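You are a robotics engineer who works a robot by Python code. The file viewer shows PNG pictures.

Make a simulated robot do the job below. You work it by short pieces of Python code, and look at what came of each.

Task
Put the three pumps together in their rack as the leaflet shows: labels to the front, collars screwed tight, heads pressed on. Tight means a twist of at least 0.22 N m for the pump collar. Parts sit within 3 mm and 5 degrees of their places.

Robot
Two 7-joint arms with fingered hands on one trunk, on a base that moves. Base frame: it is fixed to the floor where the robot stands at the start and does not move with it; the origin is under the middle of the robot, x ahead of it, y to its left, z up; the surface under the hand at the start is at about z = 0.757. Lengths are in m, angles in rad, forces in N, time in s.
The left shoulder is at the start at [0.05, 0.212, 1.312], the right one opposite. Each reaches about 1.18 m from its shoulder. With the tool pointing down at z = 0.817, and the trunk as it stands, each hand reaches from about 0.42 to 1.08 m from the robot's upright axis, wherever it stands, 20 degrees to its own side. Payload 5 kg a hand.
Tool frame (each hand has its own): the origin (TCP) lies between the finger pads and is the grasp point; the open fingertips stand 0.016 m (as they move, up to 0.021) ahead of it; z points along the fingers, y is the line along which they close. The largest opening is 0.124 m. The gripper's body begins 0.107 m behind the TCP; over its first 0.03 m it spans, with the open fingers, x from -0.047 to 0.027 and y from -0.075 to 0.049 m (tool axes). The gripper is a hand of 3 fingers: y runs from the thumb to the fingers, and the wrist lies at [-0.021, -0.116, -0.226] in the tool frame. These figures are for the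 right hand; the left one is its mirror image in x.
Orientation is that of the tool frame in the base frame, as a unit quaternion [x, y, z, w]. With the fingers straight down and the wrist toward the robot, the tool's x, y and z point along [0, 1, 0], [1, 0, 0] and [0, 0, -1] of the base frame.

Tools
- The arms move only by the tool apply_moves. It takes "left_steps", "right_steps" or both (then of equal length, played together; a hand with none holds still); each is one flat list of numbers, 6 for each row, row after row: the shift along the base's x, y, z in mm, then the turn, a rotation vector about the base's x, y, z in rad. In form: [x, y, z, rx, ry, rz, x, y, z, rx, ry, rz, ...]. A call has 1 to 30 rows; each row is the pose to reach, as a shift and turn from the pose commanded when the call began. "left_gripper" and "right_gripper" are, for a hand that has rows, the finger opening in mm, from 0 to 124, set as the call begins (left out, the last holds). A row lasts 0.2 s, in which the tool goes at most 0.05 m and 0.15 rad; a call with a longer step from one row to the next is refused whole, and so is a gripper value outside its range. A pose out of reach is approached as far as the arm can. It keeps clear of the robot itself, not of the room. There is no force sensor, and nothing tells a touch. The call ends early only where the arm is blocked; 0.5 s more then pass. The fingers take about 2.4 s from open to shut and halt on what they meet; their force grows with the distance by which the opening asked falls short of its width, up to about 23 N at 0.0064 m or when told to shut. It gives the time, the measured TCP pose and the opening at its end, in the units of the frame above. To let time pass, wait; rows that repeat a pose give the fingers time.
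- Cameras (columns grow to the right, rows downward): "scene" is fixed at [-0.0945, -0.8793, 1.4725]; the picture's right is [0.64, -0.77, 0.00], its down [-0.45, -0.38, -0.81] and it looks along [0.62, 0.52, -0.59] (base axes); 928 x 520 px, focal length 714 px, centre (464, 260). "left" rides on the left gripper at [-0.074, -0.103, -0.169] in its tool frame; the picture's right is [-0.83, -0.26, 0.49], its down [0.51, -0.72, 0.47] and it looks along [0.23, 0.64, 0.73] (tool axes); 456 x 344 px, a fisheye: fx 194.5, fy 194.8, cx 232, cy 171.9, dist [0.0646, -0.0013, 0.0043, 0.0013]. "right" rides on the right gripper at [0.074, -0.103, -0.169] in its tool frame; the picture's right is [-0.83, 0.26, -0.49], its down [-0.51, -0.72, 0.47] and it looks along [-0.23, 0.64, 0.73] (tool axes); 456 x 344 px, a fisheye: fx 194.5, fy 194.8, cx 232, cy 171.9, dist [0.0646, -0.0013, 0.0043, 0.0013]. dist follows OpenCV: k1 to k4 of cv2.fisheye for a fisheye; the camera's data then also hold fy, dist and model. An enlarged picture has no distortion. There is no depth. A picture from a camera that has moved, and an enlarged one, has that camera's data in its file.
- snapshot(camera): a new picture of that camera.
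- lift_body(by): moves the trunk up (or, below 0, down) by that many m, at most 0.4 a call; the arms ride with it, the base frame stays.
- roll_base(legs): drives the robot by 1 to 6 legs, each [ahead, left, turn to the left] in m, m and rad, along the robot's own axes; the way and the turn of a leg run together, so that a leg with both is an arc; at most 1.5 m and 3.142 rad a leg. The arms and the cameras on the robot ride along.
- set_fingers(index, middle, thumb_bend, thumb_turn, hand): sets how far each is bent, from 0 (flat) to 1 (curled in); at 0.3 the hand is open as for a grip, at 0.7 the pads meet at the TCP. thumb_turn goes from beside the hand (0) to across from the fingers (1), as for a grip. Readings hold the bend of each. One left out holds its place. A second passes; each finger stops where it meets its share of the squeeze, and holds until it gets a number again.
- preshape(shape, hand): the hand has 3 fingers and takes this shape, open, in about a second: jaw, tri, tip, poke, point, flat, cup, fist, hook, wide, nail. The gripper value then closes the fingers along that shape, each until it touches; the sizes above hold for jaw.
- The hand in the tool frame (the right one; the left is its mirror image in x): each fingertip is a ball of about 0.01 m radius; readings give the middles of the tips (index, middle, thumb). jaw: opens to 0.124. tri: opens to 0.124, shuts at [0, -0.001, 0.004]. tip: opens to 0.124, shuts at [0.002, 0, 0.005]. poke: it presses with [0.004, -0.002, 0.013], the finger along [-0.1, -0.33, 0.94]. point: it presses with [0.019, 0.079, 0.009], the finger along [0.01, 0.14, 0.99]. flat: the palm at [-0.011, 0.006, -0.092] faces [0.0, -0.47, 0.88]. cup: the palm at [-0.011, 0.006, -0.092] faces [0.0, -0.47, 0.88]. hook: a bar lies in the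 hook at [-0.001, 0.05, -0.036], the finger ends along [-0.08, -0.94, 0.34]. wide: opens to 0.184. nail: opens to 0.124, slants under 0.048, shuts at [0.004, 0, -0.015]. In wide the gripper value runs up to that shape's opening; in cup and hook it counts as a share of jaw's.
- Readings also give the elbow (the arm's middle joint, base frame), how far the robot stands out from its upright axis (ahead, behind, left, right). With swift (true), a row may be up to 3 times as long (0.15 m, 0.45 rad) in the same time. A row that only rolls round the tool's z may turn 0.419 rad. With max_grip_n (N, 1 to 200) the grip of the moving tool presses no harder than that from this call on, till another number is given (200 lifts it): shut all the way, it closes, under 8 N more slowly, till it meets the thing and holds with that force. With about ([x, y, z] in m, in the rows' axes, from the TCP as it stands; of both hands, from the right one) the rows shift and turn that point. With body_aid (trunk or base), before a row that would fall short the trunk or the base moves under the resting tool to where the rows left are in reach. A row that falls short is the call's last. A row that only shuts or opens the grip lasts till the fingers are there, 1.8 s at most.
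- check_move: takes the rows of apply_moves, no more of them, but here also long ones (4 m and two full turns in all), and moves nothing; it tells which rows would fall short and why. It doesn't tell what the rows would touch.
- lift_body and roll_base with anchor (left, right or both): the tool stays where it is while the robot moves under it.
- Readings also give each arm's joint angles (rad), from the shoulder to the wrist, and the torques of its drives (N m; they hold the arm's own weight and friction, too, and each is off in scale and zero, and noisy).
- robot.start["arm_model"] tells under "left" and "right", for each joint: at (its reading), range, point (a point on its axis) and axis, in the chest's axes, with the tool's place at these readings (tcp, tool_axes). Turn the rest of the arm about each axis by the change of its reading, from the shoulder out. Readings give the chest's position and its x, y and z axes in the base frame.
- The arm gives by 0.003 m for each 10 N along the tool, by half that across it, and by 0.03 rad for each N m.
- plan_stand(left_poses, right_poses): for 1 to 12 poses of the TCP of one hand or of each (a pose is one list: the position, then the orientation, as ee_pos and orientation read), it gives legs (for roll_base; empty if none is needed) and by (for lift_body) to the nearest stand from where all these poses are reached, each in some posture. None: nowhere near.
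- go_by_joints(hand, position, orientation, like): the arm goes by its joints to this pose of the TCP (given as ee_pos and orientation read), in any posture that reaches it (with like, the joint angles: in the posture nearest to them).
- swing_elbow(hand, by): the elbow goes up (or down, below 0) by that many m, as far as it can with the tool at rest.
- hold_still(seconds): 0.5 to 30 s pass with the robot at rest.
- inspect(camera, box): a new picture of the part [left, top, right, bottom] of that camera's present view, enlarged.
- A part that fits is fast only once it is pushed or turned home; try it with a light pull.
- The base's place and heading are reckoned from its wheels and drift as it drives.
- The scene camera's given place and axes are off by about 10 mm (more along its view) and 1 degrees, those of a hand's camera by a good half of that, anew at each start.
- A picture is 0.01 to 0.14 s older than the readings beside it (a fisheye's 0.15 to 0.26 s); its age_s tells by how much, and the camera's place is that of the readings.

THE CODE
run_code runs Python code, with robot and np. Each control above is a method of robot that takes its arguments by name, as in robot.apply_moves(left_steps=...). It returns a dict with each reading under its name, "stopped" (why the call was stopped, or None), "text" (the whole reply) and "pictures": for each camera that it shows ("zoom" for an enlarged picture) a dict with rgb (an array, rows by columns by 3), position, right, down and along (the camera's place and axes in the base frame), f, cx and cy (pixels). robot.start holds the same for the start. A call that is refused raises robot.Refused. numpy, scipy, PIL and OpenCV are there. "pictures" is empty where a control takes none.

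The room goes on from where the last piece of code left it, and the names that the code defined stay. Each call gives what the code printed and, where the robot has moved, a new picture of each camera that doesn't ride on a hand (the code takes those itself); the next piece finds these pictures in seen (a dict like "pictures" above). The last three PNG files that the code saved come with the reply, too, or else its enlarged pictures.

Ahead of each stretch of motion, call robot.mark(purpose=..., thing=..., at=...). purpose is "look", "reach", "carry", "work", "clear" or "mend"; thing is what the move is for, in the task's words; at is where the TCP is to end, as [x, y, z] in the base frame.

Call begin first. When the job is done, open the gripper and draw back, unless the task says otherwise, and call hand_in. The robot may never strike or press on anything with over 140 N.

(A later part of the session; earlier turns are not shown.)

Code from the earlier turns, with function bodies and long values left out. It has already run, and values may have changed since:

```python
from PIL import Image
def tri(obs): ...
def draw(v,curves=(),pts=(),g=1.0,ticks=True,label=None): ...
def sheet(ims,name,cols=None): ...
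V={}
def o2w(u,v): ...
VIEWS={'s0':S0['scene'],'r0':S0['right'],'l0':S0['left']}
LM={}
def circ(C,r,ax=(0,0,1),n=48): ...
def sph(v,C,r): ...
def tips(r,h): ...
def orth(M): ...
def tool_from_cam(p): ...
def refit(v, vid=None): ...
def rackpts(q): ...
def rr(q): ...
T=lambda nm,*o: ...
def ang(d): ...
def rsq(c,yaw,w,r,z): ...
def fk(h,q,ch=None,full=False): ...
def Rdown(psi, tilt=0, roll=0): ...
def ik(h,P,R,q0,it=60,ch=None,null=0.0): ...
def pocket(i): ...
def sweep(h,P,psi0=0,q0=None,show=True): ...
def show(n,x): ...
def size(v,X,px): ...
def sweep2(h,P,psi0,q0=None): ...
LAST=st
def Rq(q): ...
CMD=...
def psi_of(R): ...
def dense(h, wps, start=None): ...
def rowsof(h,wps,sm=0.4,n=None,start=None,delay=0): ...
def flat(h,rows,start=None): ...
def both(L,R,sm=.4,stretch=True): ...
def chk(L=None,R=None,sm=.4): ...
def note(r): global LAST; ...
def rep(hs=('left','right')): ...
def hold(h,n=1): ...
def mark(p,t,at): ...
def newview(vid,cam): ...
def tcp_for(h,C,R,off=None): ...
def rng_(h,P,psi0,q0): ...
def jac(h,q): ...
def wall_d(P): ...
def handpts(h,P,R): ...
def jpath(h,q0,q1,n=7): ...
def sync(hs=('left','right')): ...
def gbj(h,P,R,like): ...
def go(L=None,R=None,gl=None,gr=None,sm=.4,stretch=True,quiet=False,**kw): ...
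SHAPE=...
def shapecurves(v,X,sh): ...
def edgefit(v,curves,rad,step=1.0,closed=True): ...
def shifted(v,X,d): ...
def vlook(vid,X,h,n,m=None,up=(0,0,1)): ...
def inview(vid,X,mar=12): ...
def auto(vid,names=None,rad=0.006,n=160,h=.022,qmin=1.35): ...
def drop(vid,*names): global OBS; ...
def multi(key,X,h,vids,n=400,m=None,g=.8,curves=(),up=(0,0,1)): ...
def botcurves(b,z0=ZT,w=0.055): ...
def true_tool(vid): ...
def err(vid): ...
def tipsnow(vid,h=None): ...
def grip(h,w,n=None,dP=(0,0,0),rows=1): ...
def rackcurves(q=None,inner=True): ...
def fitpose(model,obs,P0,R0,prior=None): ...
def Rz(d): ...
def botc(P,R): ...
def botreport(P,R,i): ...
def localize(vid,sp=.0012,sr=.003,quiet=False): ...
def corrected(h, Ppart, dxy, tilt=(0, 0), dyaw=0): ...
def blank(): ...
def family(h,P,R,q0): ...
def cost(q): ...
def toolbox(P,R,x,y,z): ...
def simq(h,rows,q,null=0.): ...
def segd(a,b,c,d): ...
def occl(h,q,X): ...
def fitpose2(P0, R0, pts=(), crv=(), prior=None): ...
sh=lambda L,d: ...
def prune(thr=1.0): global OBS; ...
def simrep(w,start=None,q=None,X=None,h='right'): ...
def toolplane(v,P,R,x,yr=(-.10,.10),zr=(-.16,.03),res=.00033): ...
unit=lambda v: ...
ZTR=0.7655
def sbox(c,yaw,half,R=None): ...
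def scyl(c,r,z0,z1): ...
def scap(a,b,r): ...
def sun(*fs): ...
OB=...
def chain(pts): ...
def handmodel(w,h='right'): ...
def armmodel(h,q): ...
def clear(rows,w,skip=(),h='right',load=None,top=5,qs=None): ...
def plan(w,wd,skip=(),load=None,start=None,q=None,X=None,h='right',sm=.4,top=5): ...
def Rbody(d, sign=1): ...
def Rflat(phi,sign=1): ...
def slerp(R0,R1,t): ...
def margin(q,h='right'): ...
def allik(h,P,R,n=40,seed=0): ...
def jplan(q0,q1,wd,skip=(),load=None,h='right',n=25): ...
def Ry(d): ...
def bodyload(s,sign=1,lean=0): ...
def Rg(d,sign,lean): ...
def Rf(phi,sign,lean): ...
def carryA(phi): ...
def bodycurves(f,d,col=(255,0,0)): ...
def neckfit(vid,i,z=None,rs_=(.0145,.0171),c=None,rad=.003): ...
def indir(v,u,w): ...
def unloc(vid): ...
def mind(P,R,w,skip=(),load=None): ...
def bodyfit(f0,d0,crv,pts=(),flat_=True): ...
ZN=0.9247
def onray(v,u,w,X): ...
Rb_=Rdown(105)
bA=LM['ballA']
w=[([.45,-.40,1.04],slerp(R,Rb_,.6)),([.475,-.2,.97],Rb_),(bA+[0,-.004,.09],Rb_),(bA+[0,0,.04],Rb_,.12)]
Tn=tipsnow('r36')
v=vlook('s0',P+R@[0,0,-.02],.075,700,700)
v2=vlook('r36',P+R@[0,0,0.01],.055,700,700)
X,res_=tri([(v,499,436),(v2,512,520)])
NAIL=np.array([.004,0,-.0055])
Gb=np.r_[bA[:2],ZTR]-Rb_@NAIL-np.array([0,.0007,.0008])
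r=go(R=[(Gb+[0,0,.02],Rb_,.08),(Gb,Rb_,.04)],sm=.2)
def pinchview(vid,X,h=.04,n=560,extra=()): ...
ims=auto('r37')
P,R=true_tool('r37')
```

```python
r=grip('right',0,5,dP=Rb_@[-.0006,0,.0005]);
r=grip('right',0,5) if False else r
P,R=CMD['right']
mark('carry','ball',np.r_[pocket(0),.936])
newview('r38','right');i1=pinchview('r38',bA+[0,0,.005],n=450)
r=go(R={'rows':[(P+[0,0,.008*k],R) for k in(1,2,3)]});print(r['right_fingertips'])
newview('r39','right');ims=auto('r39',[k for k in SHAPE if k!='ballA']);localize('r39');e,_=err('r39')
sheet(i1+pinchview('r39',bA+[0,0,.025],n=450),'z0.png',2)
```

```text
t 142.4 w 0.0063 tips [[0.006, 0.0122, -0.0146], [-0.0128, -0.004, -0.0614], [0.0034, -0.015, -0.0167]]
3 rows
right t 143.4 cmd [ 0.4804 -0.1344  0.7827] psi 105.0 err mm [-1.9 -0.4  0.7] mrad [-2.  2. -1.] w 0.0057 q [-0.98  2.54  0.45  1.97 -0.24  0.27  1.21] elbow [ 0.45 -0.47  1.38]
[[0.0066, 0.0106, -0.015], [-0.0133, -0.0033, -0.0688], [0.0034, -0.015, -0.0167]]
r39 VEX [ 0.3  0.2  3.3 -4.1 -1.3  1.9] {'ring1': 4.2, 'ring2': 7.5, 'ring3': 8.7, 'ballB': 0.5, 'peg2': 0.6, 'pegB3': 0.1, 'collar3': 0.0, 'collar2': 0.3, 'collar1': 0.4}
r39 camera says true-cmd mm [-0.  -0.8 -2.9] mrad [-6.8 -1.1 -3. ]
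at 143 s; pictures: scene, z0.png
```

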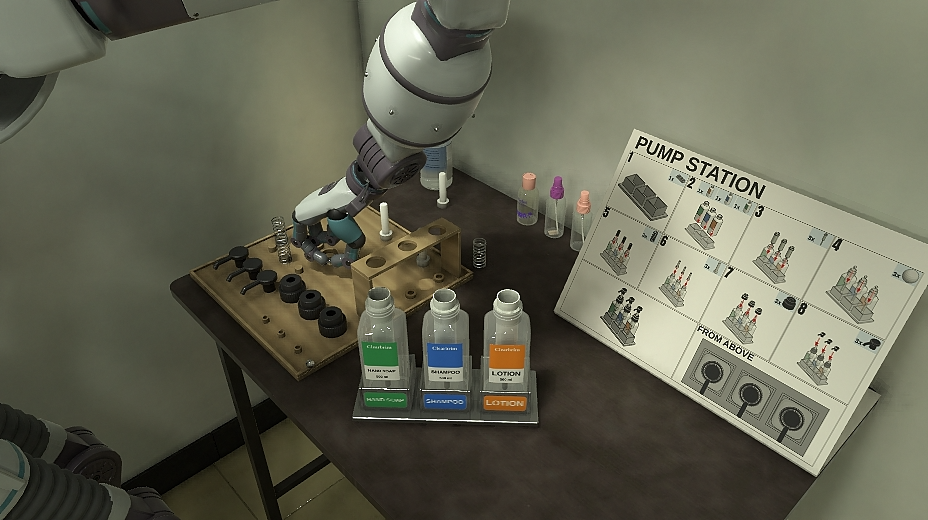

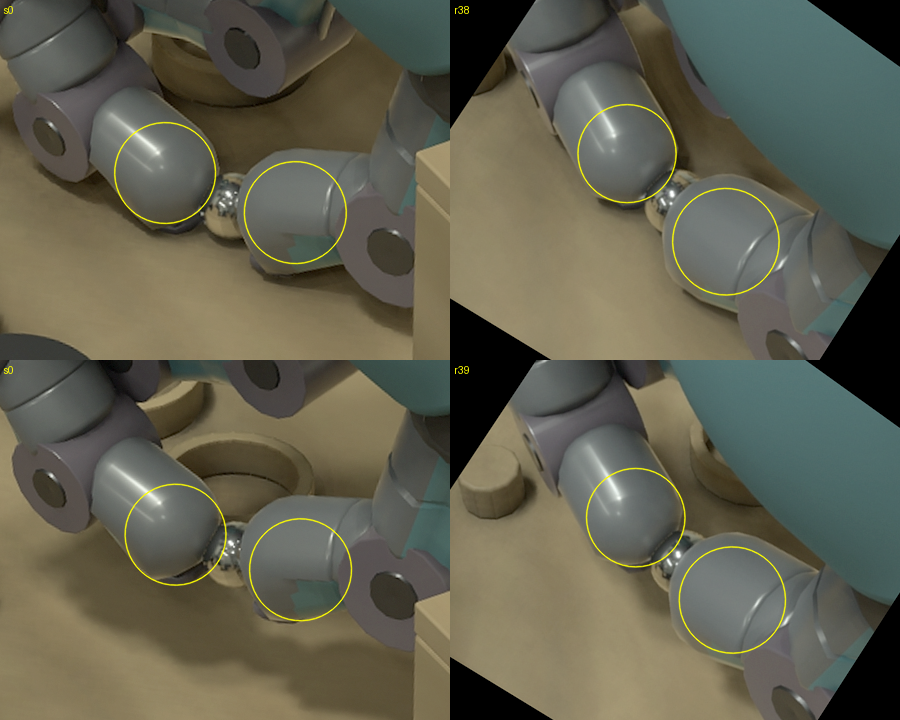

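```python
unloc('r39');ZTOP=ZN+.0148
for k in('ballA',): OB.pop(k);SHAPE.pop(k)
def mouth(vid,i,c=None,z=None,rad=.003): return neckfit(vid,i,ZTOP if z is None else z,(.0122,.0138),c,rad)
ms=[mouth('s0',i) for i in range(3)];MO=[m[0] for m in ms];print(MO,[pocket(i) for i in range(3)])
BALL=np.array([.0045,-.002,-.0105]);Rd=Rdown(112)
H=np.r_[(MO[0][:2]+pocket(0))/2,ZTOP+.016]-Rd@BALL
w=[(CMD['right'][0]+[0,-.005,.09],Rb_,.18),([.44,-.24,.975],Rd,.2),(H+[0.005,.01,.02],Rd,.2),(H,Rd,.08)]
plan(w,.02,['top0'],X=[MO[0]])
r=go(R=w);print(r['right_fingertips'])
newview('r40','right');ims=auto('r40',['ballC','pegB3','collar3','collar2','holeN']);localize('r40');e,_=err('r40')
m2=mouth('r40',0);print(m2[0],tri([ms[0][1],m2[1]]))
sheet(pinchview('r40',MO[0]+[0,0,.008],.035,520,[circ(MO[0],.0122)]),'z0.png');sheet([m[2] for m in ms]+[m2[2]],'z1.png')
```

```text
[array([ 0.347 , -0.3922,  0.9395]), array([ 0.3945, -0.4565,  0.9395]), array([ 0.4418, -0.518 ,  0.9395])] [array([ 0.3482, -0.3937]), array([ 0.3949, -0.4561]), array([ 0.4416, -0.5186])]
14 rows; q [-0.09  2.15 -0.32  2.21 -0.49  0.73  1.  ] elbow [ 0.19 -0.62  1.53] margins [0.19 0.02 2.12 0.28 2.37 1.27 1.75] err 0.000 step 0.12 view 0.059
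  clear: bottle0 5 (thumb r13), ring3 7 (middle r0), tray 12 (index r0), table 20 (index r0), spr2 25 (index r0)
14 rows
right t 146.7 cmd [ 0.351  -0.3894  0.945 ] psi 112.0 err mm [1.2 1.6 1.1] mrad [ 0.  0. -2.] w 0.0052 q [-0.06  2.1  -0.31  2.21 -0.57  0.77  1.08] elbow [ 0.17 -0.63  1.51]
[[0.0061, 0.011, -0.0145], [-0.0129, -0.0034, -0.0659], [0.0027, -0.0159, -0.0168]]
r40 VEX [ 0.8  0.1  0.4 -0.3  1.6  0.5] {'ballC': 0.2, 'pegB3': 0.1, 'collar3': 0.1, 'collar2': 0.0}
r40 camera says true-cmd mm [1.8 1.5 0.3] mrad [ 0.1 -3.   1.3]
[ 0.3471 -0.3921  0.9395] (array([ 0.3472, -0.392 ,  0.9392]), [np.float64(0.0), np.float64(0.0)])
at 147 s; pictures: scene, z0.png, z1.png
```

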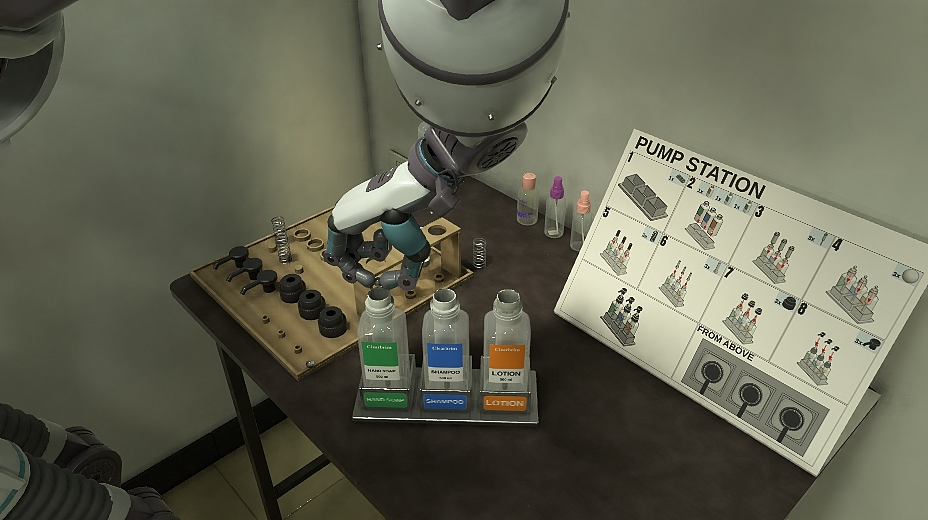

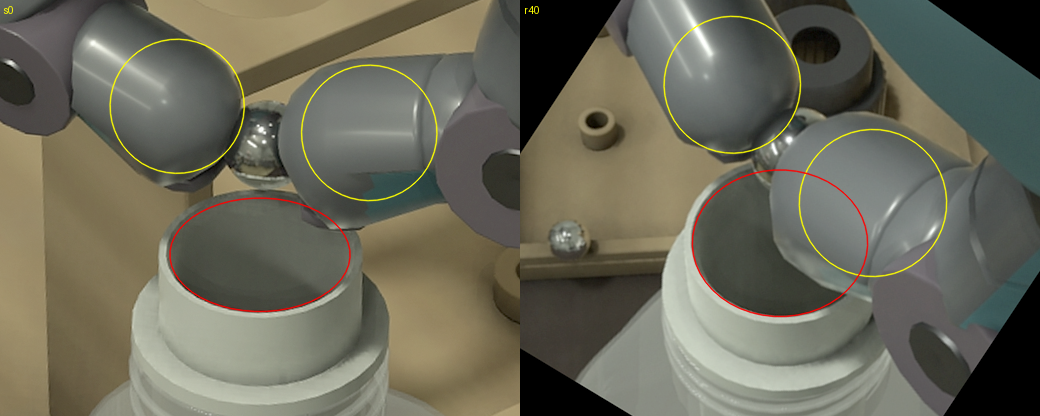

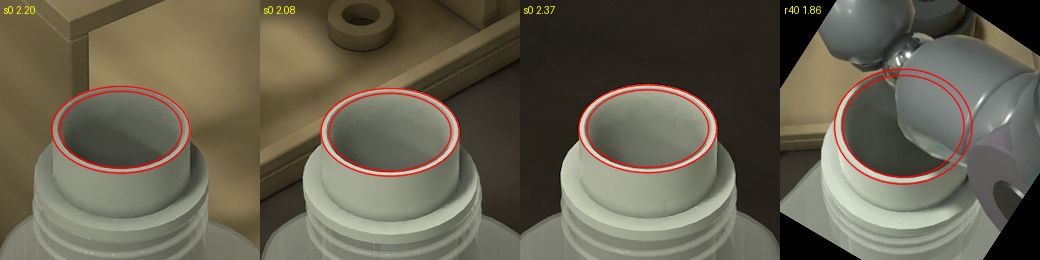

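```python
X=show('ball',T('pv',('s0',262,143),('r40',277,150)));P,R=true_tool('r40');print(R.T@(X-P))
P,R=CMD['right'];tgt=np.r_[MO[0][:2],ZTOP+.0078]
r=go(R=[(P+(tgt-X),R,.03)],sm=.2,quiet=True)
r=grip('right',24,5)
newview('r41','right')
sheet(pinchview('r41',MO[0]+[0,0,.0],.035,450),'z0.png')
draw(vlook('s0',[.42,-.36,.8],.2,700,500),g=.8).save('z1.png')
```

```text
ball [ 0.35   -0.3892  0.9553] [0.2, 0.2]
[ 0.0031 -0.0001 -0.01  ]
t 149.2 w 0.0234 tips [[0.005, 0.0221, -0.0142], [-0.0135, -0.0051, -0.0571], [0.0029, -0.0231, -0.0158]]
at 149 s; pictures: scene, z0.png, z1.png
```

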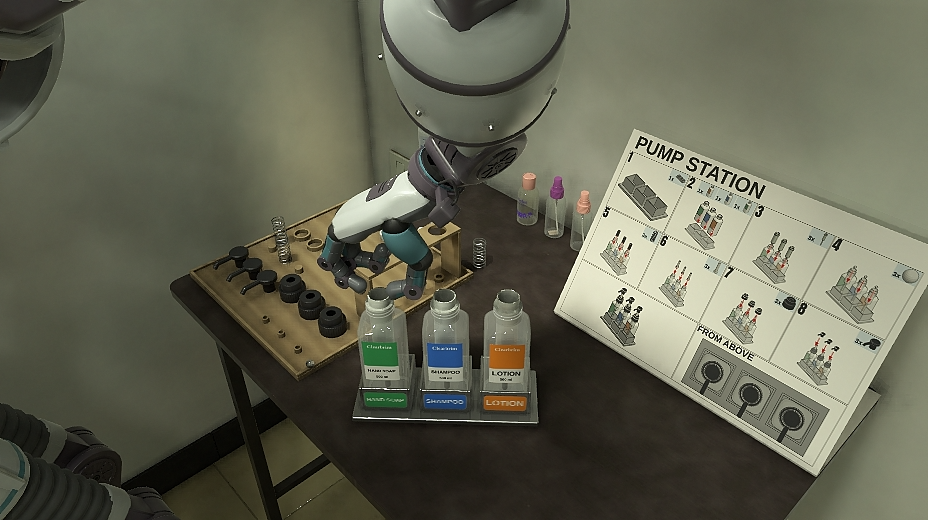

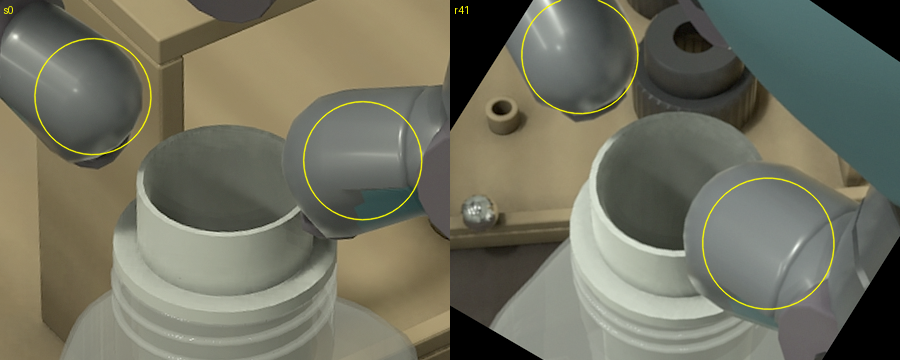

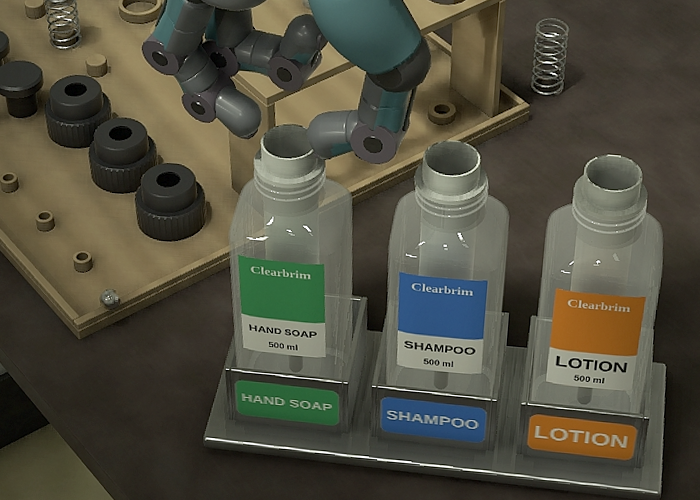

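```python
SHP={'right':'nail'}
_hm=handmodel
def handmodel(w,h='right'):
    S,nm=_hm(w,h)
    if SHP.get(h,'jaw')=='jaw': return S,nm
    keep=[i for i,n_ in enumerate(nm) if n_ not in('index','middle','thumb')];o=list(S[keep]);nm=[nm[i] for i in keep];yt=w/2+.01
    if SHP[h]=='nail':
        ix=[[.005,yt,-.015,.0098],[.008,yt+.02,-.027,.0115],[.009,.054+.6*(yt-.011),-.053,.012],[.01,.038,-.085,.015]];th=[[.003,-yt,-.0165,.011],[0,-yt-.027,-.026,.013],[0,-.05-.4*(yt-.011),-.066,.016],[.003,-.042,-.10,.025]]
    else:
        ix=[[.003,yt,.005,.010],[.005,yt+.013,-.011,.0115],[.008,.054+.55*(yt-.022),-.043,.012],[.01,.038,-.085,.015]];th=[[0,-yt,.003,.011],[0,-yt-.009,-.025,.013],[0,-.045-.4*(yt-.026),-.066,.016],[.003,-.042,-.10,.025]]
    for n_,c in(('index',ix),('thumb',th),('middle',[[-.013,-.004,-.056,.01],[-.015,.008,-.037,.0115],[-.017,.04,-.04,.012],[-.018,.038,-.085,.015]])):
        c=chain(c);o+=c;nm+=[n_]*len(c)
    return np.array(o),nm
P,R=CMD['right'];bC=LM['ballC'];bB=LM['ballB']
for psi in(20,35,150,172,200):
    Rc=Rdown(psi);G=bC-[0,0,.0058]-Rc@NAIL;print('C',psi)
    plan([(P+[0,0,.025],R,.12),(G+[0,0,.2],Rc),(G,Rc)],.024,['ballC','rim','top0'],X=[bC],top=4)
for psi in(20,45,60,82,100):
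    Rc=Rdown(psi);G=bB-[0,0,.0058]-Rc@NAIL;print('B',psi)
    plan([(P+[0,0,.025],R,.12),(G+[0,0,.18],Rc),(G,Rc)],.024,['ballB','tray','table','top0','bottle0'],X=[bB],top=4)
blank()
```

```text
C 20
20 rows; q [ 0.14  1.44 -0.87  2.45 -0.15 -0.77  1.28] elbow [ 0.05 -0.68  1.22] margins [1.1  0.41 1.7  0.02 2.29 1.23 1.59] err 0.072 step 0.18 view -0.070
  clear: tray 4 (index r19), collar3 9 (index r19), table 13 (index r19), top1 19 (thumb r0)
C 35
18 rows; q [-0.02  1.46 -0.66  2.41  0.05 -0.55  0.94] elbow [ 0.05 -0.69  1.23] margins [1.1  0.41 1.9  0.02 2.29 1.24 1.59] err 0.053 step 0.15 view -0.064
  clear: tray 4 (index r17), collar3 12 (index r17), table 13 (index r17), top1 19 (thumb r0)
C 150
13 rows; q [-0.94  2.43  0.24  2.15 -0.87  0.53  0.97] elbow [ 0.41 -0.52  1.38] margins [0.21 0.13 2.23 0.14 1.99 1.19 1.93] err 0.000 step 0.12 view 0.044
  clear: bottle0 -6 (camera r12), tray 4 (index r12), table 13 (index r12), top1 19 (thumb r0)
C 172
16 rows; q [-0.97  2.55  0.28  2.16 -1.05  0.65  0.91] elbow [ 0.45 -0.47  1.38] margins [0.18 0.02 2.23 0.13 1.82 1.1  1.93] err 0.000 step 0.11 view 0.046
  clear: tray 4 (index r15), table 13 (index r15), collar3 18 (thumb r15), top1 19 (thumb r0)
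C 200
19 rows; q [-1.06  2.55  0.43  2.2  -1.4   0.94  0.89] elbow [ 0.45 -0.47  1.35] margins [0.09 0.02 2.14 0.08 1.46 1.01 1.93] err 0.000 step 0.12 view 0.045
  clear: tray 5 (thumb r18), collar3 5 (thumb r18), table 13 (index r18), top1 20 (thumb r0)
B 20
19 rows; q [-1.05  2.52  0.49  1.97  0.1  -0.62  2.05] elbow [ 0.45 -0.48  1.35] margins [0.1  0.02 2.07 0.27 2.29 1.24 0.95] err 0.000 step 0.13 view 0.036
  clear: rim -4 (index r18), top1 20 (thumb r0), pis2 21 (thumb r18), pis1 21 (index r18)
B 45
16 rows; q [-1.05  2.48  0.5   1.87 -0.13 -0.26  1.87] elbow [ 0.44 -0.49  1.35] margins [0.1  0.05 2.07 0.3  2.29 1.24 1.1 ] err 0.000 step 0.12 view 0.039
  clear: pis2 0 (thumb r15), rim 1 (index r15), pis1 11 (index r15), stand 19 (flange r15)
B 60
16 rows; q [-1.07  2.46  0.54  1.8  -0.18 -0.03  1.68] elbow [ 0.43 -0.5   1.34] margins [0.08 0.08 2.02 0.3  2.29 1.24 1.23] err 0.000 step 0.12 view 0.042
  clear: pis2 -10 (thumb r15), pis1 3 (index r15), rim 5 (index r15), stand 18 (flange r15)
B 82
16 rows; q [-1.09  2.48  0.58  1.68 -0.21  0.29  1.43] elbow [ 0.44 -0.49  1.33] margins [0.06 0.08 1.98 0.3  2.29 1.24 1.44] err 0.000 step 0.14 view 0.046
  clear: pis1 -12 (index r15), pis2 -3 (thumb r15), rim 10 (thumb r15), top1 19 (thumb r0)
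B 100
16 rows; q [-1.11  2.54  0.59  1.58 -0.25  0.53  1.24] elbow [ 0.46 -0.47  1.33] margins [0.04 0.02 1.97 0.3  2.29 1.23 1.62] err 0.000 step 0.15 view 0.049
  clear: pis1 -14 (index r13), rim 2 (thumb r15), pis2 11 (thumb r15), top1 19 (thumb r0)
at 149 s; pictures: z0.png
```

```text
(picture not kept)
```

```python
o=[]
for psi in range(0,360,5):
    Rc=Rdown(psi);G=bB-[0,0,.0058]-Rc@NAIL;m=mind(G,Rc,.018,['ballB','tray','table']);o.append((round(m[0]*1000,1),psi,m[1]))
print(sorted(o)[::-1][:14])
Rc=Rdown(172.35);G=bC-[0,0,.0058]-Rc@NAIL
w=[(P+[0,0,.025],R,.12),(G+[0.0,0,.2],Rc),(G+[0,0,.07],Rc),(G+[0,0,.025],Rc,.1)]
plan(w,.02,['top0','bottle0'],X=[bC]);clear([(G,Rc)],.02,['ballC','rim'])
for P_,R_ in rowsof('right',w): print(np.round(P_+R_@[.066,-.092,-.159],3),end='')
mark('reach','ball',G)
r=go(R=w,gr=20)
newview('r42','right');ims=auto('r42');localize('r42');e,_=err('r42');print(r['right_fingertips'])
sheet(pinchview('r42',bC+[0,0,.012],.04,560,[sph(VIEWS['s0'],bC,.0058)]),'z0.png')
draw(VIEWS['r42'],g=.8).resize((684,516),Image.LANCZOS).save('z1.png')
```

```text
[(np.float64(0.7), 45, 'pis2'), (np.float64(0.7), 40, 'rim'), (np.float64(-0.0), 35, 'rim'), (np.float64(-0.4), 225, 'rim'), (np.float64(-1.0), 30, 'rim'), (np.float64(-1.2), 310, 'rim'), (np.float64(-1.4), 220, 'rim'), (np.float64(-1.6), 230, 'pis2'), (np.float64(-1.9), 25, 'rim'), (np.float64(-2.1), 315, 'rim'), (np.float64(-2.1), 215, 'rim'), (np.float64(-2.4), 210, 'rim'), (np.float64(-2.5), 205, 'rim'), (np.float64(-2.6), 20, 'rim')]
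16 rows; q [-0.91  2.55  0.26  2.2  -1.02  0.67  0.9 ] elbow [ 0.44 -0.48  1.41] margins [0.25 0.02 2.23 0.13 1.84 1.09 1.93] err 0.000 step 0.11 view 0.064
  clear: ballC 19 (index r15), top1 21 (thumb r0), rim 24 (index r15), collar3 27 (thumb r15), tray 29 (index r15)
  clear: tray 4 (index r0), table 13 (index r0), collar3 19 (thumb r0), top0 30 (camera r0), bottle0 32 (camera r0)
[ 0.321 -0.503  1.102][ 0.324 -0.5    1.115][ 0.331 -0.49   1.121][ 0.342 -0.475  1.122][ 0.353 -0.458  1.122][ 0.363 -0.438  1.122][ 0.373 -0.417  1.123][ 0.381 -0.393  1.123][ 0.389 -0.369  1.122][ 0.393 -0.353  1.106][ 0.394 -0.349  1.068][ 0.394 -0.349  1.026][ 0.394 -0.349  0.992][ 0.394 -0.349  0.969][ 0.394 -0.349  0.954][ 0.394 -0.349  0.949]16 rows
right t 152.9 cmd [ 0.3112 -0.2715  0.7896] psi 172.3 err mm [-0.6  0.2 -0.4] mrad [-2. -1. -4.] w 0.0196 q [-0.98  2.39  0.4   2.19 -1.18  0.82  1.01] elbow [ 0.41 -0.53  1.37]
r42 VEX [ 0.4  0.5  0.2  0.6 -0.8 -0.2] {'ballC': 0.2, 'pegB3': 7.8, 'collar3': 0.2, 'collar2': 0.0, 'collar1': 0.1}
r42 camera says true-cmd mm [-0.1  0.4 -1. ] mrad [-2.1 -2.6 -2. ]
[[0.0056, 0.0194, -0.0145], [-0.0134, -0.0042, -0.0576], [0.003, -0.0213, -0.0177]]
at 153 s; pictures: scene, z0.png, z1.png
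```

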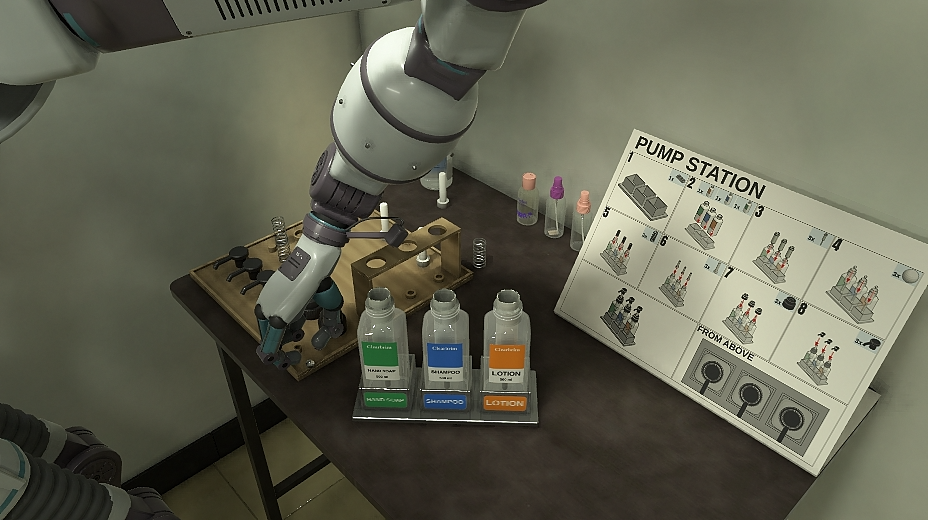

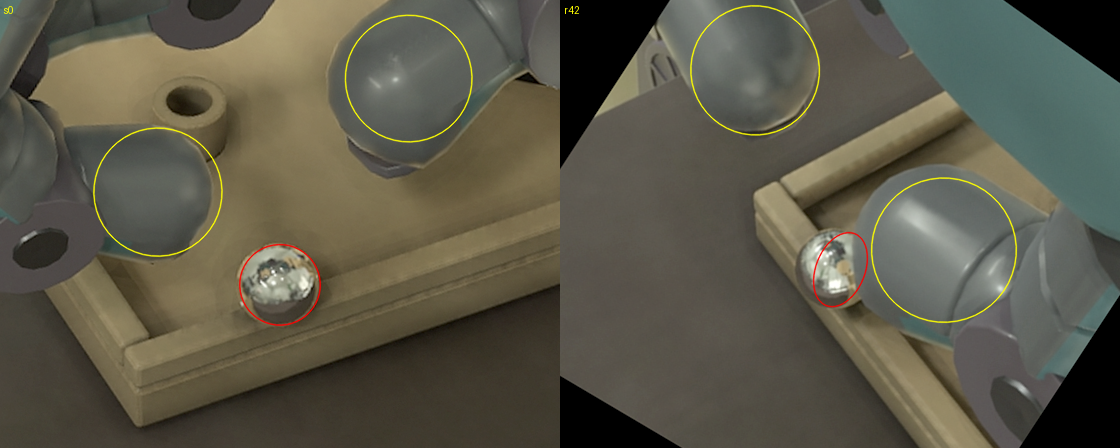

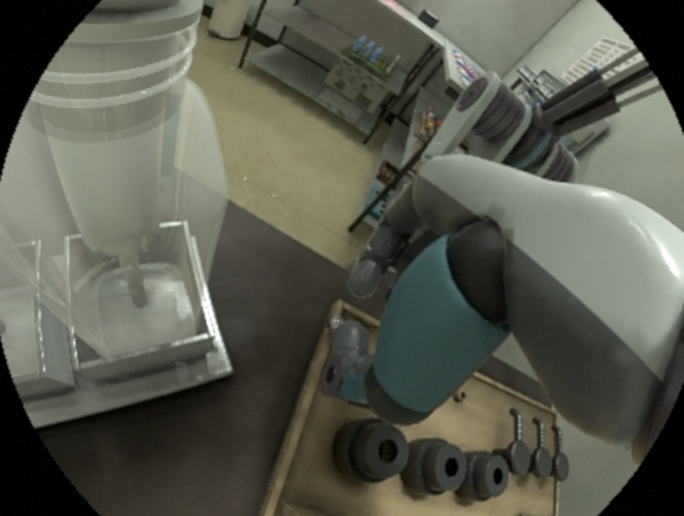

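```python
Gc=G+[0,-.0003,.0002]
r=go(R=[(Gc,Rc,.04)],sm=.2)
newview('r43','right');ims=auto('r43',['ballC','collar1','collar2','collar3']);localize('r43');e,_=err('r43');P,R=true_tool('r43');bt=R.T@(LM['ballC']-P);print('ball in tool',bt)
i1=pinchview('r43',bC+[0,0,.005],n=450)
sheet(i1,'z0.png')
```

```text
5 rows
right t 154.2 cmd [ 0.3112 -0.2718  0.7648] psi 172.4 err mm [ 1.  -0.2 -0.2] mrad [-1.  2. -4.] w 0.0197 q [-1.03  2.4   0.42  2.15 -1.2   0.81  1.01] elbow [ 0.41 -0.53  1.35]
r43 VEX [ 1.4 -0.2 -0.5 -0.8  0.9 -3.1] {'ballC': 0.2, 'collar1': 0.1, 'collar2': 0.2, 'collar3': 0.1}
r43 camera says true-cmd mm [0.  0.4 1.2] mrad [ 2.1 -1.2 -0.1]
ball in tool [ 0.0041  0.     -0.0099]
at 154 s; pictures: scene, z0.png
```

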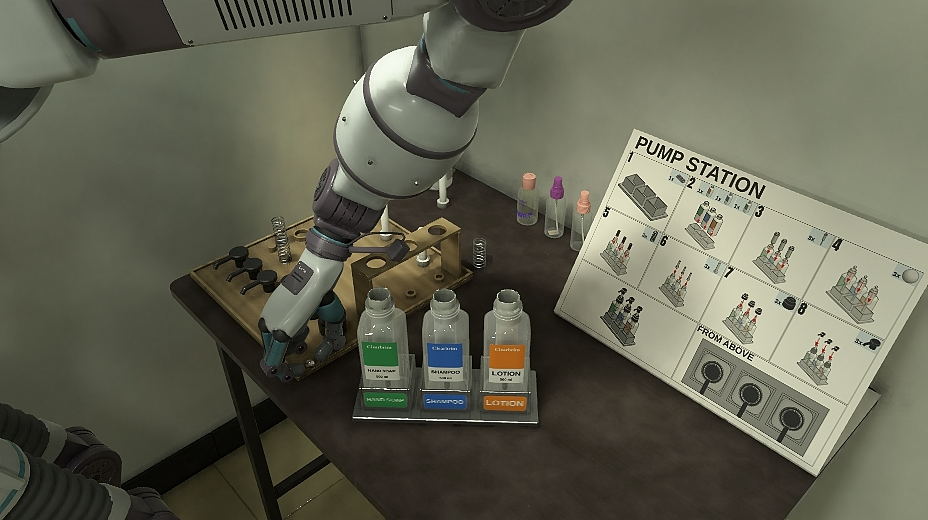

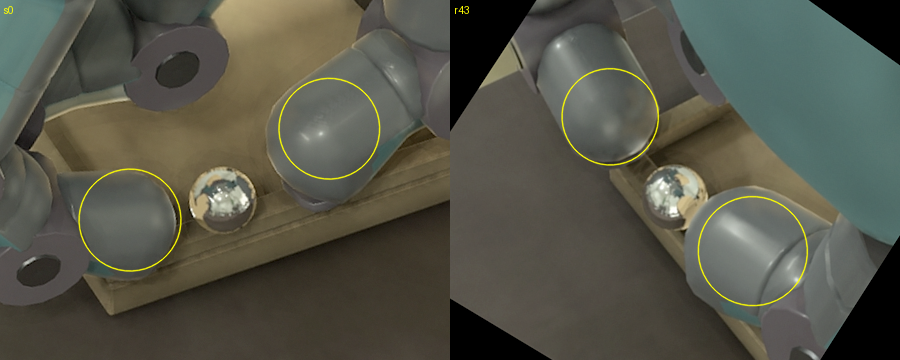

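```python
r=grip('right',0,5,dP=[0,0,-.0007]);assert r['right_gripper_width']>.003
P,R=CMD['right']
mark('carry','ball',np.r_[pocket(1),.937])
r=go(R={'rows':[(P+[0,0,.008*k],R) for k in(1,2,3)]},quiet=True);print(r['right_fingertips']);assert r['right_gripper_width']>.003
OB.pop('ballC');SHAPE.pop('ballC')
CAMT=np.array([.0662,-.0924,-.159]);Rl=Rdown(152);Pl=np.r_[(MO[0]-Rl@CAMT)[:2],.97];print(Pl)
w=[(P+[0,0,.09],R,.18),(Pl,Rl,.2)];plan(w,.01,['rim','tray'])
r=go(R=w);print(r['right_fingertips'])
newview('r44','right')
def peek(vid,i): return draw(vlook(vid,np.r_[MO[i][:2],.89],.025,360),g=.55,label=f'pump {i}')
sheet([peek('r44',0),draw(vlook('r44',Pl+[0,0,.01],.03,360),g=.7)],'z0.png')
```

```text
t 155.7 w 0.0077 tips [[0.0058, 0.0115, -0.0158], [-0.0127, -0.005, -0.0636], [0.0033, -0.0154, -0.0177]]
[[0.0058, 0.0115, -0.0158], [-0.0134, -0.004, -0.0676], [0.0033, -0.0154, -0.0177]]
[ 0.2965 -0.2904  0.97  ]
7 rows; q [-0.39  2.06  0.24  2.42 -0.98  1.05  1.2 ] elbow [ 0.23 -0.63  1.46] margins [0.19 0.19 2.16 0.1  1.68 0.95 1.8 ] err 0.000 step 0.14 
  clear: collar3 34 (thumb r0), top0 39 (camera r0), table 45 (index r0), bottle0 48 (camera r0), stand 53 (thumb r0)
7 rows
right t 158.6 cmd [ 0.2965 -0.2904  0.97  ] psi 152.0 err mm [-0.3 -1.7 -1. ] mrad [0. 0. 2.] w 0.007 q [-0.39  2.05  0.24  2.42 -0.99  1.05  1.2 ] elbow [ 0.23 -0.63  1.46]
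[[0.0058, 0.0115, -0.0158], [-0.0134, -0.004, -0.0676], [0.0033, -0.0154, -0.0177]]
at 159 s; pictures: scene, z0.png
```

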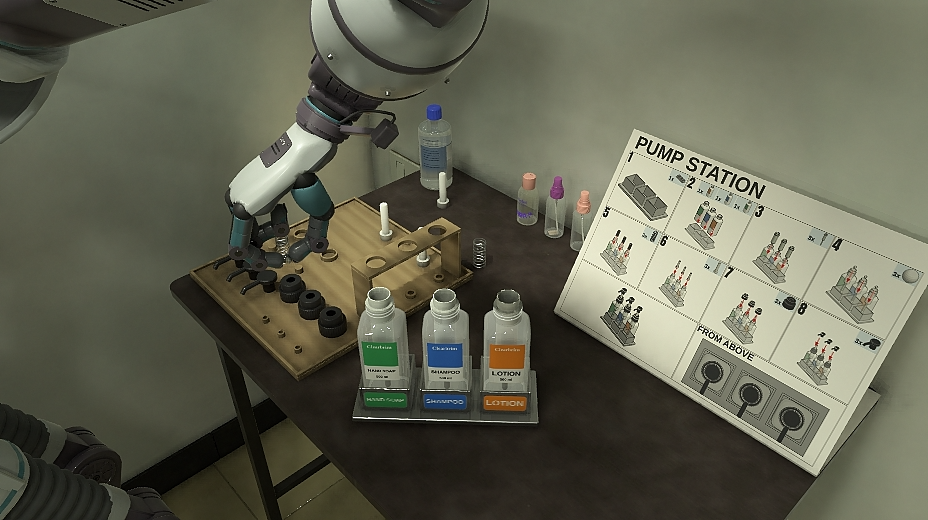

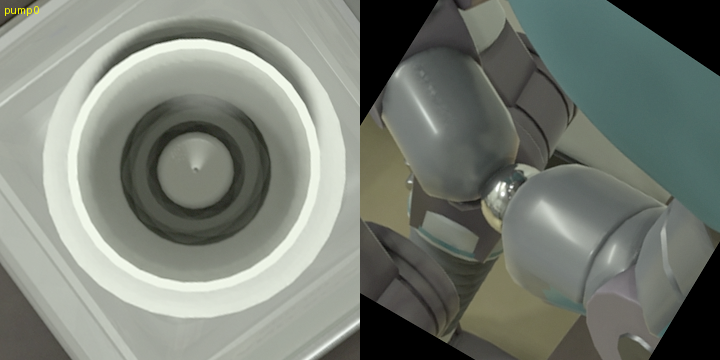

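```python
import inspect as _i
print({k:OB[k] for k in ['top0','top1','top2','bottle1','stand','rim','pis1','pis2','sprT','ballB']})
BT=np.array([.0035,-.001,-.010])
for psi in (120,130,140,152):
    R=Rdown(psi);P=np.r_[MO[1][:2],ZTOP+.016]-R@BT
    print(psi,P);plan([(P,R)],.007,X=[np.r_[MO[1][:2],ZTOP]])
print(LAST['right_gripper_width'],LAST['right_fingertips'])
```

```text
{'top0': <function scyl.<locals>.f at 0x7fe648f7b600>, 'top1': <function scyl.<locals>.f at 0x7fe648e39800>, 'top2': <function scyl.<locals>.f at 0x7fe648ff9c60>, 'bottle1': <function sun.<locals>.<lambda> at 0x7fe648f7b6a0>, 'stand': <function sun.<locals>.<lambda> at 0x7fe648f798a0>, 'rim': <function sun.<locals>.<lambda> at 0x7fe648f7ac00>, 'pis1': <function sun.<locals>.<lambda> at 0x7fe648fe6d40>, 'pis2': <function sun.<locals>.<lambda> at 0x7fe648fe6ca0>, 'sprT': <function scyl.<locals>.f at 0x7fe648fe4d60>, 'ballB': <function scap.<locals>.f at 0x7fe648fe5e40>}
120 [ 0.397  -0.4539  0.9455]
7 rows; q [ 0.01  1.77 -0.13  2.01 -0.9   1.21  1.2 ] elbow [ 0.11 -0.68  1.39] margins [0.78 0.53 2.34 0.11 1.88 0.8  1.8 ] err 0.000 step 0.09 view 0.022
  clear: top1 10 (index r6), top0 17 (index r4), bottle1 25 (index r6), top2 25 (thumb r6), bottle0 31 (index r4)
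130 [ 0.3965 -0.4535  0.9455]
7 rows; q [-0.16  1.81  0.02  2.   -0.91  1.26  1.08] elbow [ 0.14 -0.68  1.4 ] margins [0.78 0.53 2.34 0.11 1.88 0.75 1.81] err 0.000 step 0.09 view 0.042
  clear: top1 10 (index r6), top0 17 (index r4), bottle1 25 (index r6), top2 25 (thumb r6), bottle0 31 (index r4)
140 [ 0.396  -0.4532  0.9455]
7 rows; q [-0.27  1.87  0.1   2.   -0.92  1.3   0.96] elbow [ 0.16 -0.67  1.41] margins [0.77 0.53 2.34 0.11 1.88 0.71 1.82] err 0.000 step 0.09 view 0.062
  clear: top1 10 (index r6), top0 17 (index r4), bottle1 25 (index r6), top2 27 (thumb r6), bottle0 31 (index r4)
152 [ 0.3952 -0.453   0.9455]
7 rows; q [-0.34  1.94  0.16  2.02 -0.96  1.34  0.83] elbow [ 0.19 -0.66  1.43] margins [0.77 0.52 2.33 0.11 1.88 0.67 1.82] err 0.000 step 0.09 view 0.062
  clear: top1 10 (index r6), top0 18 (index r4), bottle1 25 (index r6), top2 31 (thumb r6), bottle0 31 (index r4)
0.007 [[0.0058, 0.0115, -0.0158], [-0.0134, -0.004, -0.0676], [0.0033, -0.0154, -0.0177]]
at 159 s; pictures: none, as the robot has not moved
```

```python
R=Rdown(138);P=np.r_[MO[1][:2],ZTOP+.016]-R@BT
w=[(P+[-.015,.025,.014],R),(P,R,.08)]
plan(w,.007);c=chk(R=w);assert 'every row' in c['text']
mark('carry','ball',P)
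go(R=w)
newview('s0','scene') if False else None
```

```text
8 rows; q [-0.25  1.86  0.09  2.   -0.92  1.29  0.99] elbow [ 0.16 -0.67  1.41] margins [0.78 0.53 2.34 0.11 1.88 0.72 1.81] err 0.000 step 0.09 
  clear: top1 10 (index r7), bottle1 25 (index r7), top0 26 (index r4), top2 27 (thumb r7), bottle2 38 (thumb r7)
8 rows: every row is in reach
right fingertips at the last pose, as now bent (base frame): [[0.383, -0.45, 0.96], [0.408, -0.446, 1.013], [0.405, -0.466, 0.962]]
8 rows
right t 160.4 cmd [ 0.3961 -0.4532  0.9455] psi 138.0 err mm [-1.2 -0.5  0.7] mrad [1. 3. 1.] w 0.007 q [-0.24  1.87  0.08  2.   -0.9   1.29  0.97] elbow [ 0.16 -0.67  1.41]
at 160 s; pictures: scene
```

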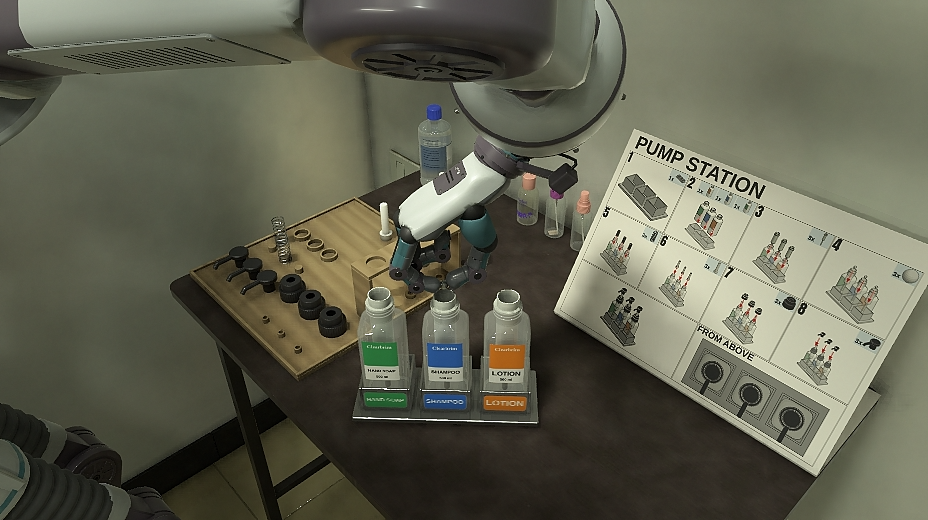

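```python
print(VIEWS['s0'].keys(), type(VIEWS['s0']))
newview('r45','right')
X=np.r_[MO[1][:2],ZTOP+.010]
ims=multi('b',X,.03,['s0','r45'],n=560,curves=[circ(np.r_[MO[1][:2],ZTOP],.0122),circ(np.r_[MO[1][:2],ZTOP],.0138)])
sheet(ims+[peek('r45',0),peek('r45',1),peek('r45',2)],'z0.png',3)
```

```text
dict_keys(['position', 'right', 'down', 'along', 'f', 'cx', 'cy', 'age_s', 'rgb', 'cam', 'raw']) <class 'dict'>
at 160 s; pictures: z0.png
```

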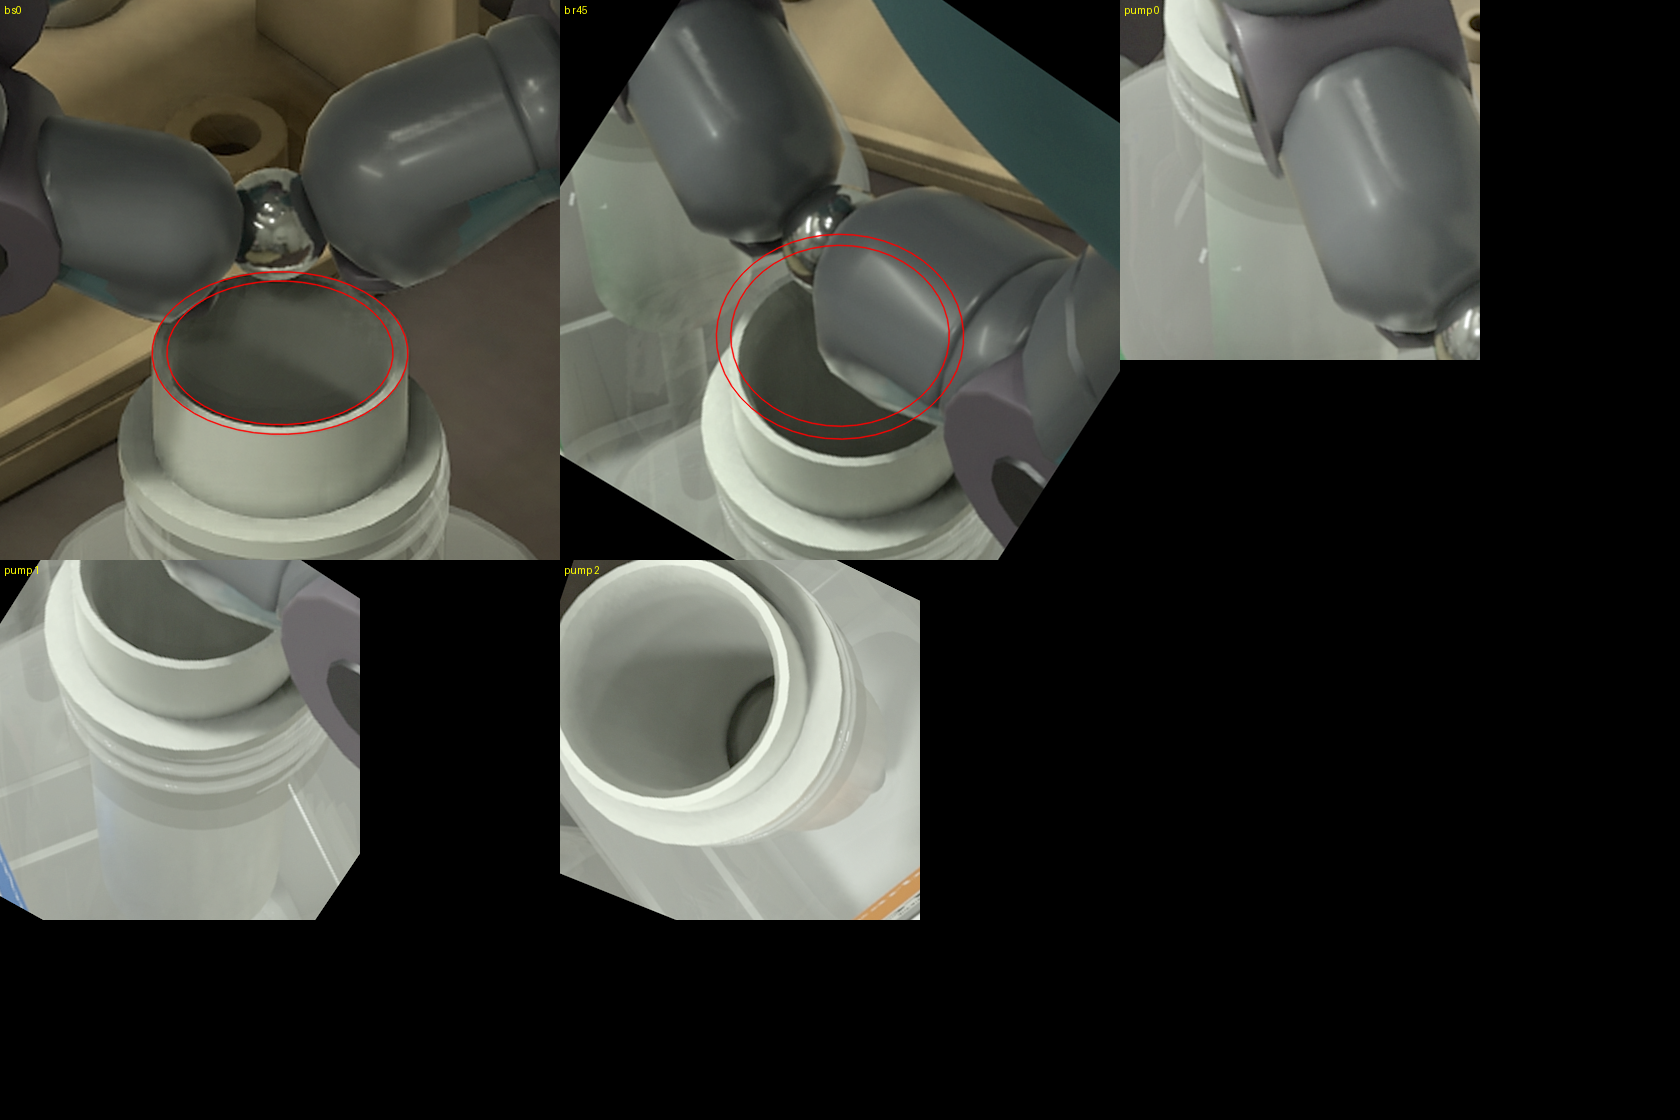

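```python
B=show('ball',T('b',('s0',276,223),('r45',275,238)))
M=show('mouth',T('b',('s0',280,352),('r45',294,362)))
print('ball-mouth mm',np.round((B-M)*1000,1))
blank()
```

```text
ball [ 0.3941 -0.4566  0.9573] [0.3, 0.3]
mouth [ 0.3963 -0.4565  0.9369] [1.6, 1.6]
ball-mouth mm [-2.2 -0.1 20.4]
at 160 s; pictures: z0.png
```

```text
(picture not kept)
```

```python
P,R=CMD['right'];P2=P+[.0008,0,-.0088]
mark('carry','ball',P2)
go(R=[(P2,R,.04)])
grip('right',24,5)
newview('r46','right')
ims=multi('b',np.r_[MO[1][:2],ZTOP+.004],.03,['s0','r46'],n=480)
sheet(ims,'z0.png')
```

```text
4 rows
right t 161.5 cmd [ 0.3969 -0.4532  0.9367] psi 138.0 err mm [1.2 0.1 0.2] mrad [-1.  2.  1.] w 0.007 q [-0.28  1.88  0.09  1.99 -0.9   1.27  0.96] elbow [ 0.16 -0.67  1.41]
t 162.8 w 0.0238 tips [[0.0051, 0.022, -0.0137], [-0.013, -0.005, -0.0586], [0.0027, -0.0233, -0.0178]]
at 163 s; pictures: scene, z0.png
```

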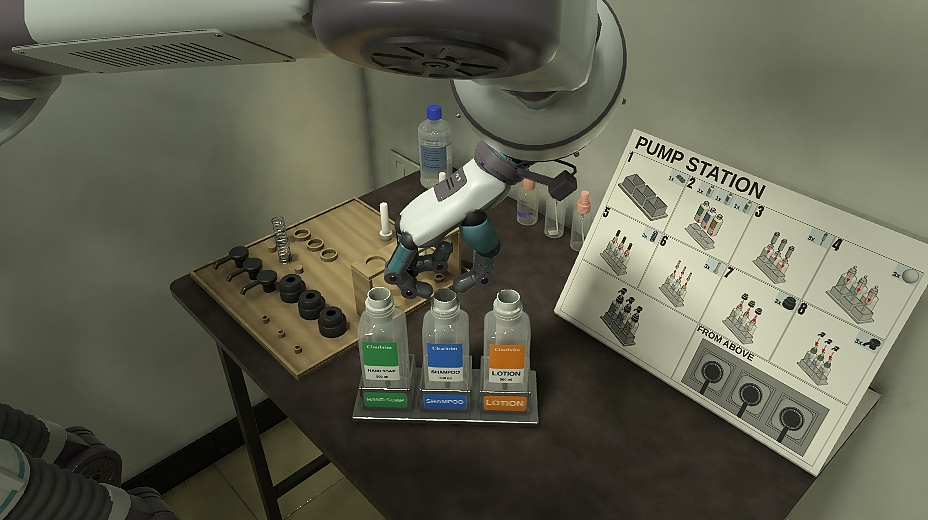

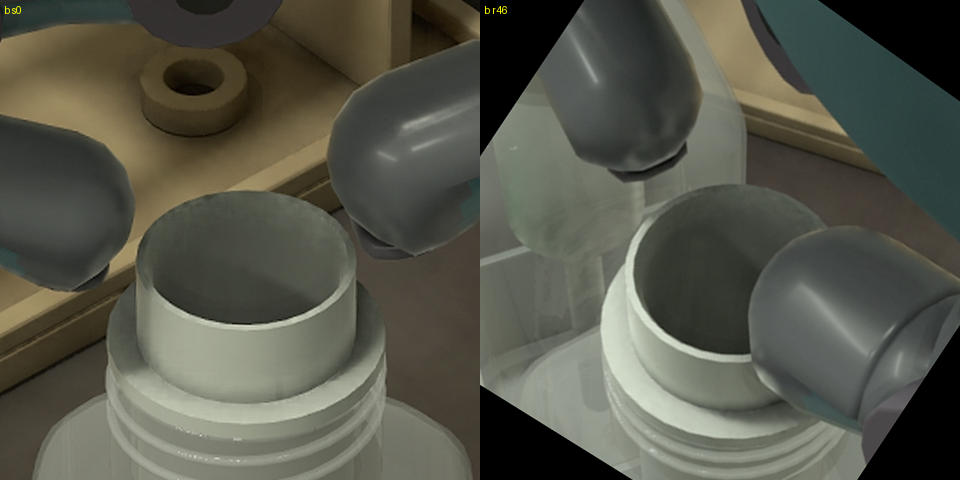

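```python
print(CAMT,NAIL,LM['ballB'])
R1=Rdown(92);Pm=np.r_[MO[1][:2],0]-R1@CAMT;Pm[2]=.985
P,R=CMD['right']
w=[(P+[.002,.003,.02],R,.12),(Pm,R1)]
print(Pm);q=plan(w,.024)
for psi in (30,35,40,45,50):
    R=Rdown(psi);Pg=np.r_[LM['ballB'][:2],ZTR]-R@NAIL
    for wd in (.017,.02):
        print(psi,wd,[ (round(1000*mind(Pg+R@np.array([0,dy,0]),R,wd,skip=('tray','table','ballB'))[0],1),mind(Pg+R@np.array([0,dy,0]),R,wd,skip=('tray','table','ballB'))[1]) for dy in (0,-.001,-.002)])
```

```text
[ 0.0662 -0.0924 -0.159 ] [ 0.004   0.     -0.0055] [ 0.6184 -0.1722  0.7713]
[ 0.4574 -0.3619  0.985 ]
9 rows; q [-0.11  1.89  0.03  2.11 -0.77  0.82  1.67] elbow [ 0.15 -0.67  1.43] margins [0.9  0.67 2.48 0.4  1.96 0.73 1.34] err 0.000 step 0.12 
  clear: top1 7 (thumb r0), top2 20 (thumb r0), bottle1 22 (index r0), top0 25 (index r0), bottle2 33 (thumb r0)
30 0.017 [(np.float64(-0.7), 'rim'), (np.float64(-0.0), 'rim'), (np.float64(0.1), 'rim')]
30 0.02 [(np.float64(-1.7), 'rim'), (np.float64(-1.0), 'rim'), (np.float64(-0.3), 'rim')]
35 0.017 [(np.float64(0.2), 'rim'), (np.float64(0.4), 'rim'), (np.float64(0.7), 'rim')]
35 0.02 [(np.float64(-0.7), 'rim'), (np.float64(-0.0), 'rim'), (np.float64(0.3), 'rim')]
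40 0.017 [(np.float64(0.8), 'rim'), (np.float64(1.1), 'rim'), (np.float64(1.4), 'rim')]
40 0.02 [(np.float64(0.5), 'rim'), (np.float64(0.7), 'rim'), (np.float64(1.0), 'rim')]
45 0.017 [(np.float64(0.8), 'pis2'), (np.float64(0.4), 'pis2'), (np.float64(0.1), 'pis2')]
45 0.02 [(np.float64(0.6), 'pis2'), (np.float64(0.3), 'pis2'), (np.float64(-0.1), 'pis2')]
50 0.017 [(np.float64(-3.0), 'pis2'), (np.float64(-3.5), 'pis2'), (np.float64(-4.0), 'pis2')]
50 0.02 [(np.float64(-3.2), 'pis2'), (np.float64(-3.7), 'pis2'), (np.float64(-4.2), 'pis2')]
at 163 s; pictures: none, as the robot has not moved
```

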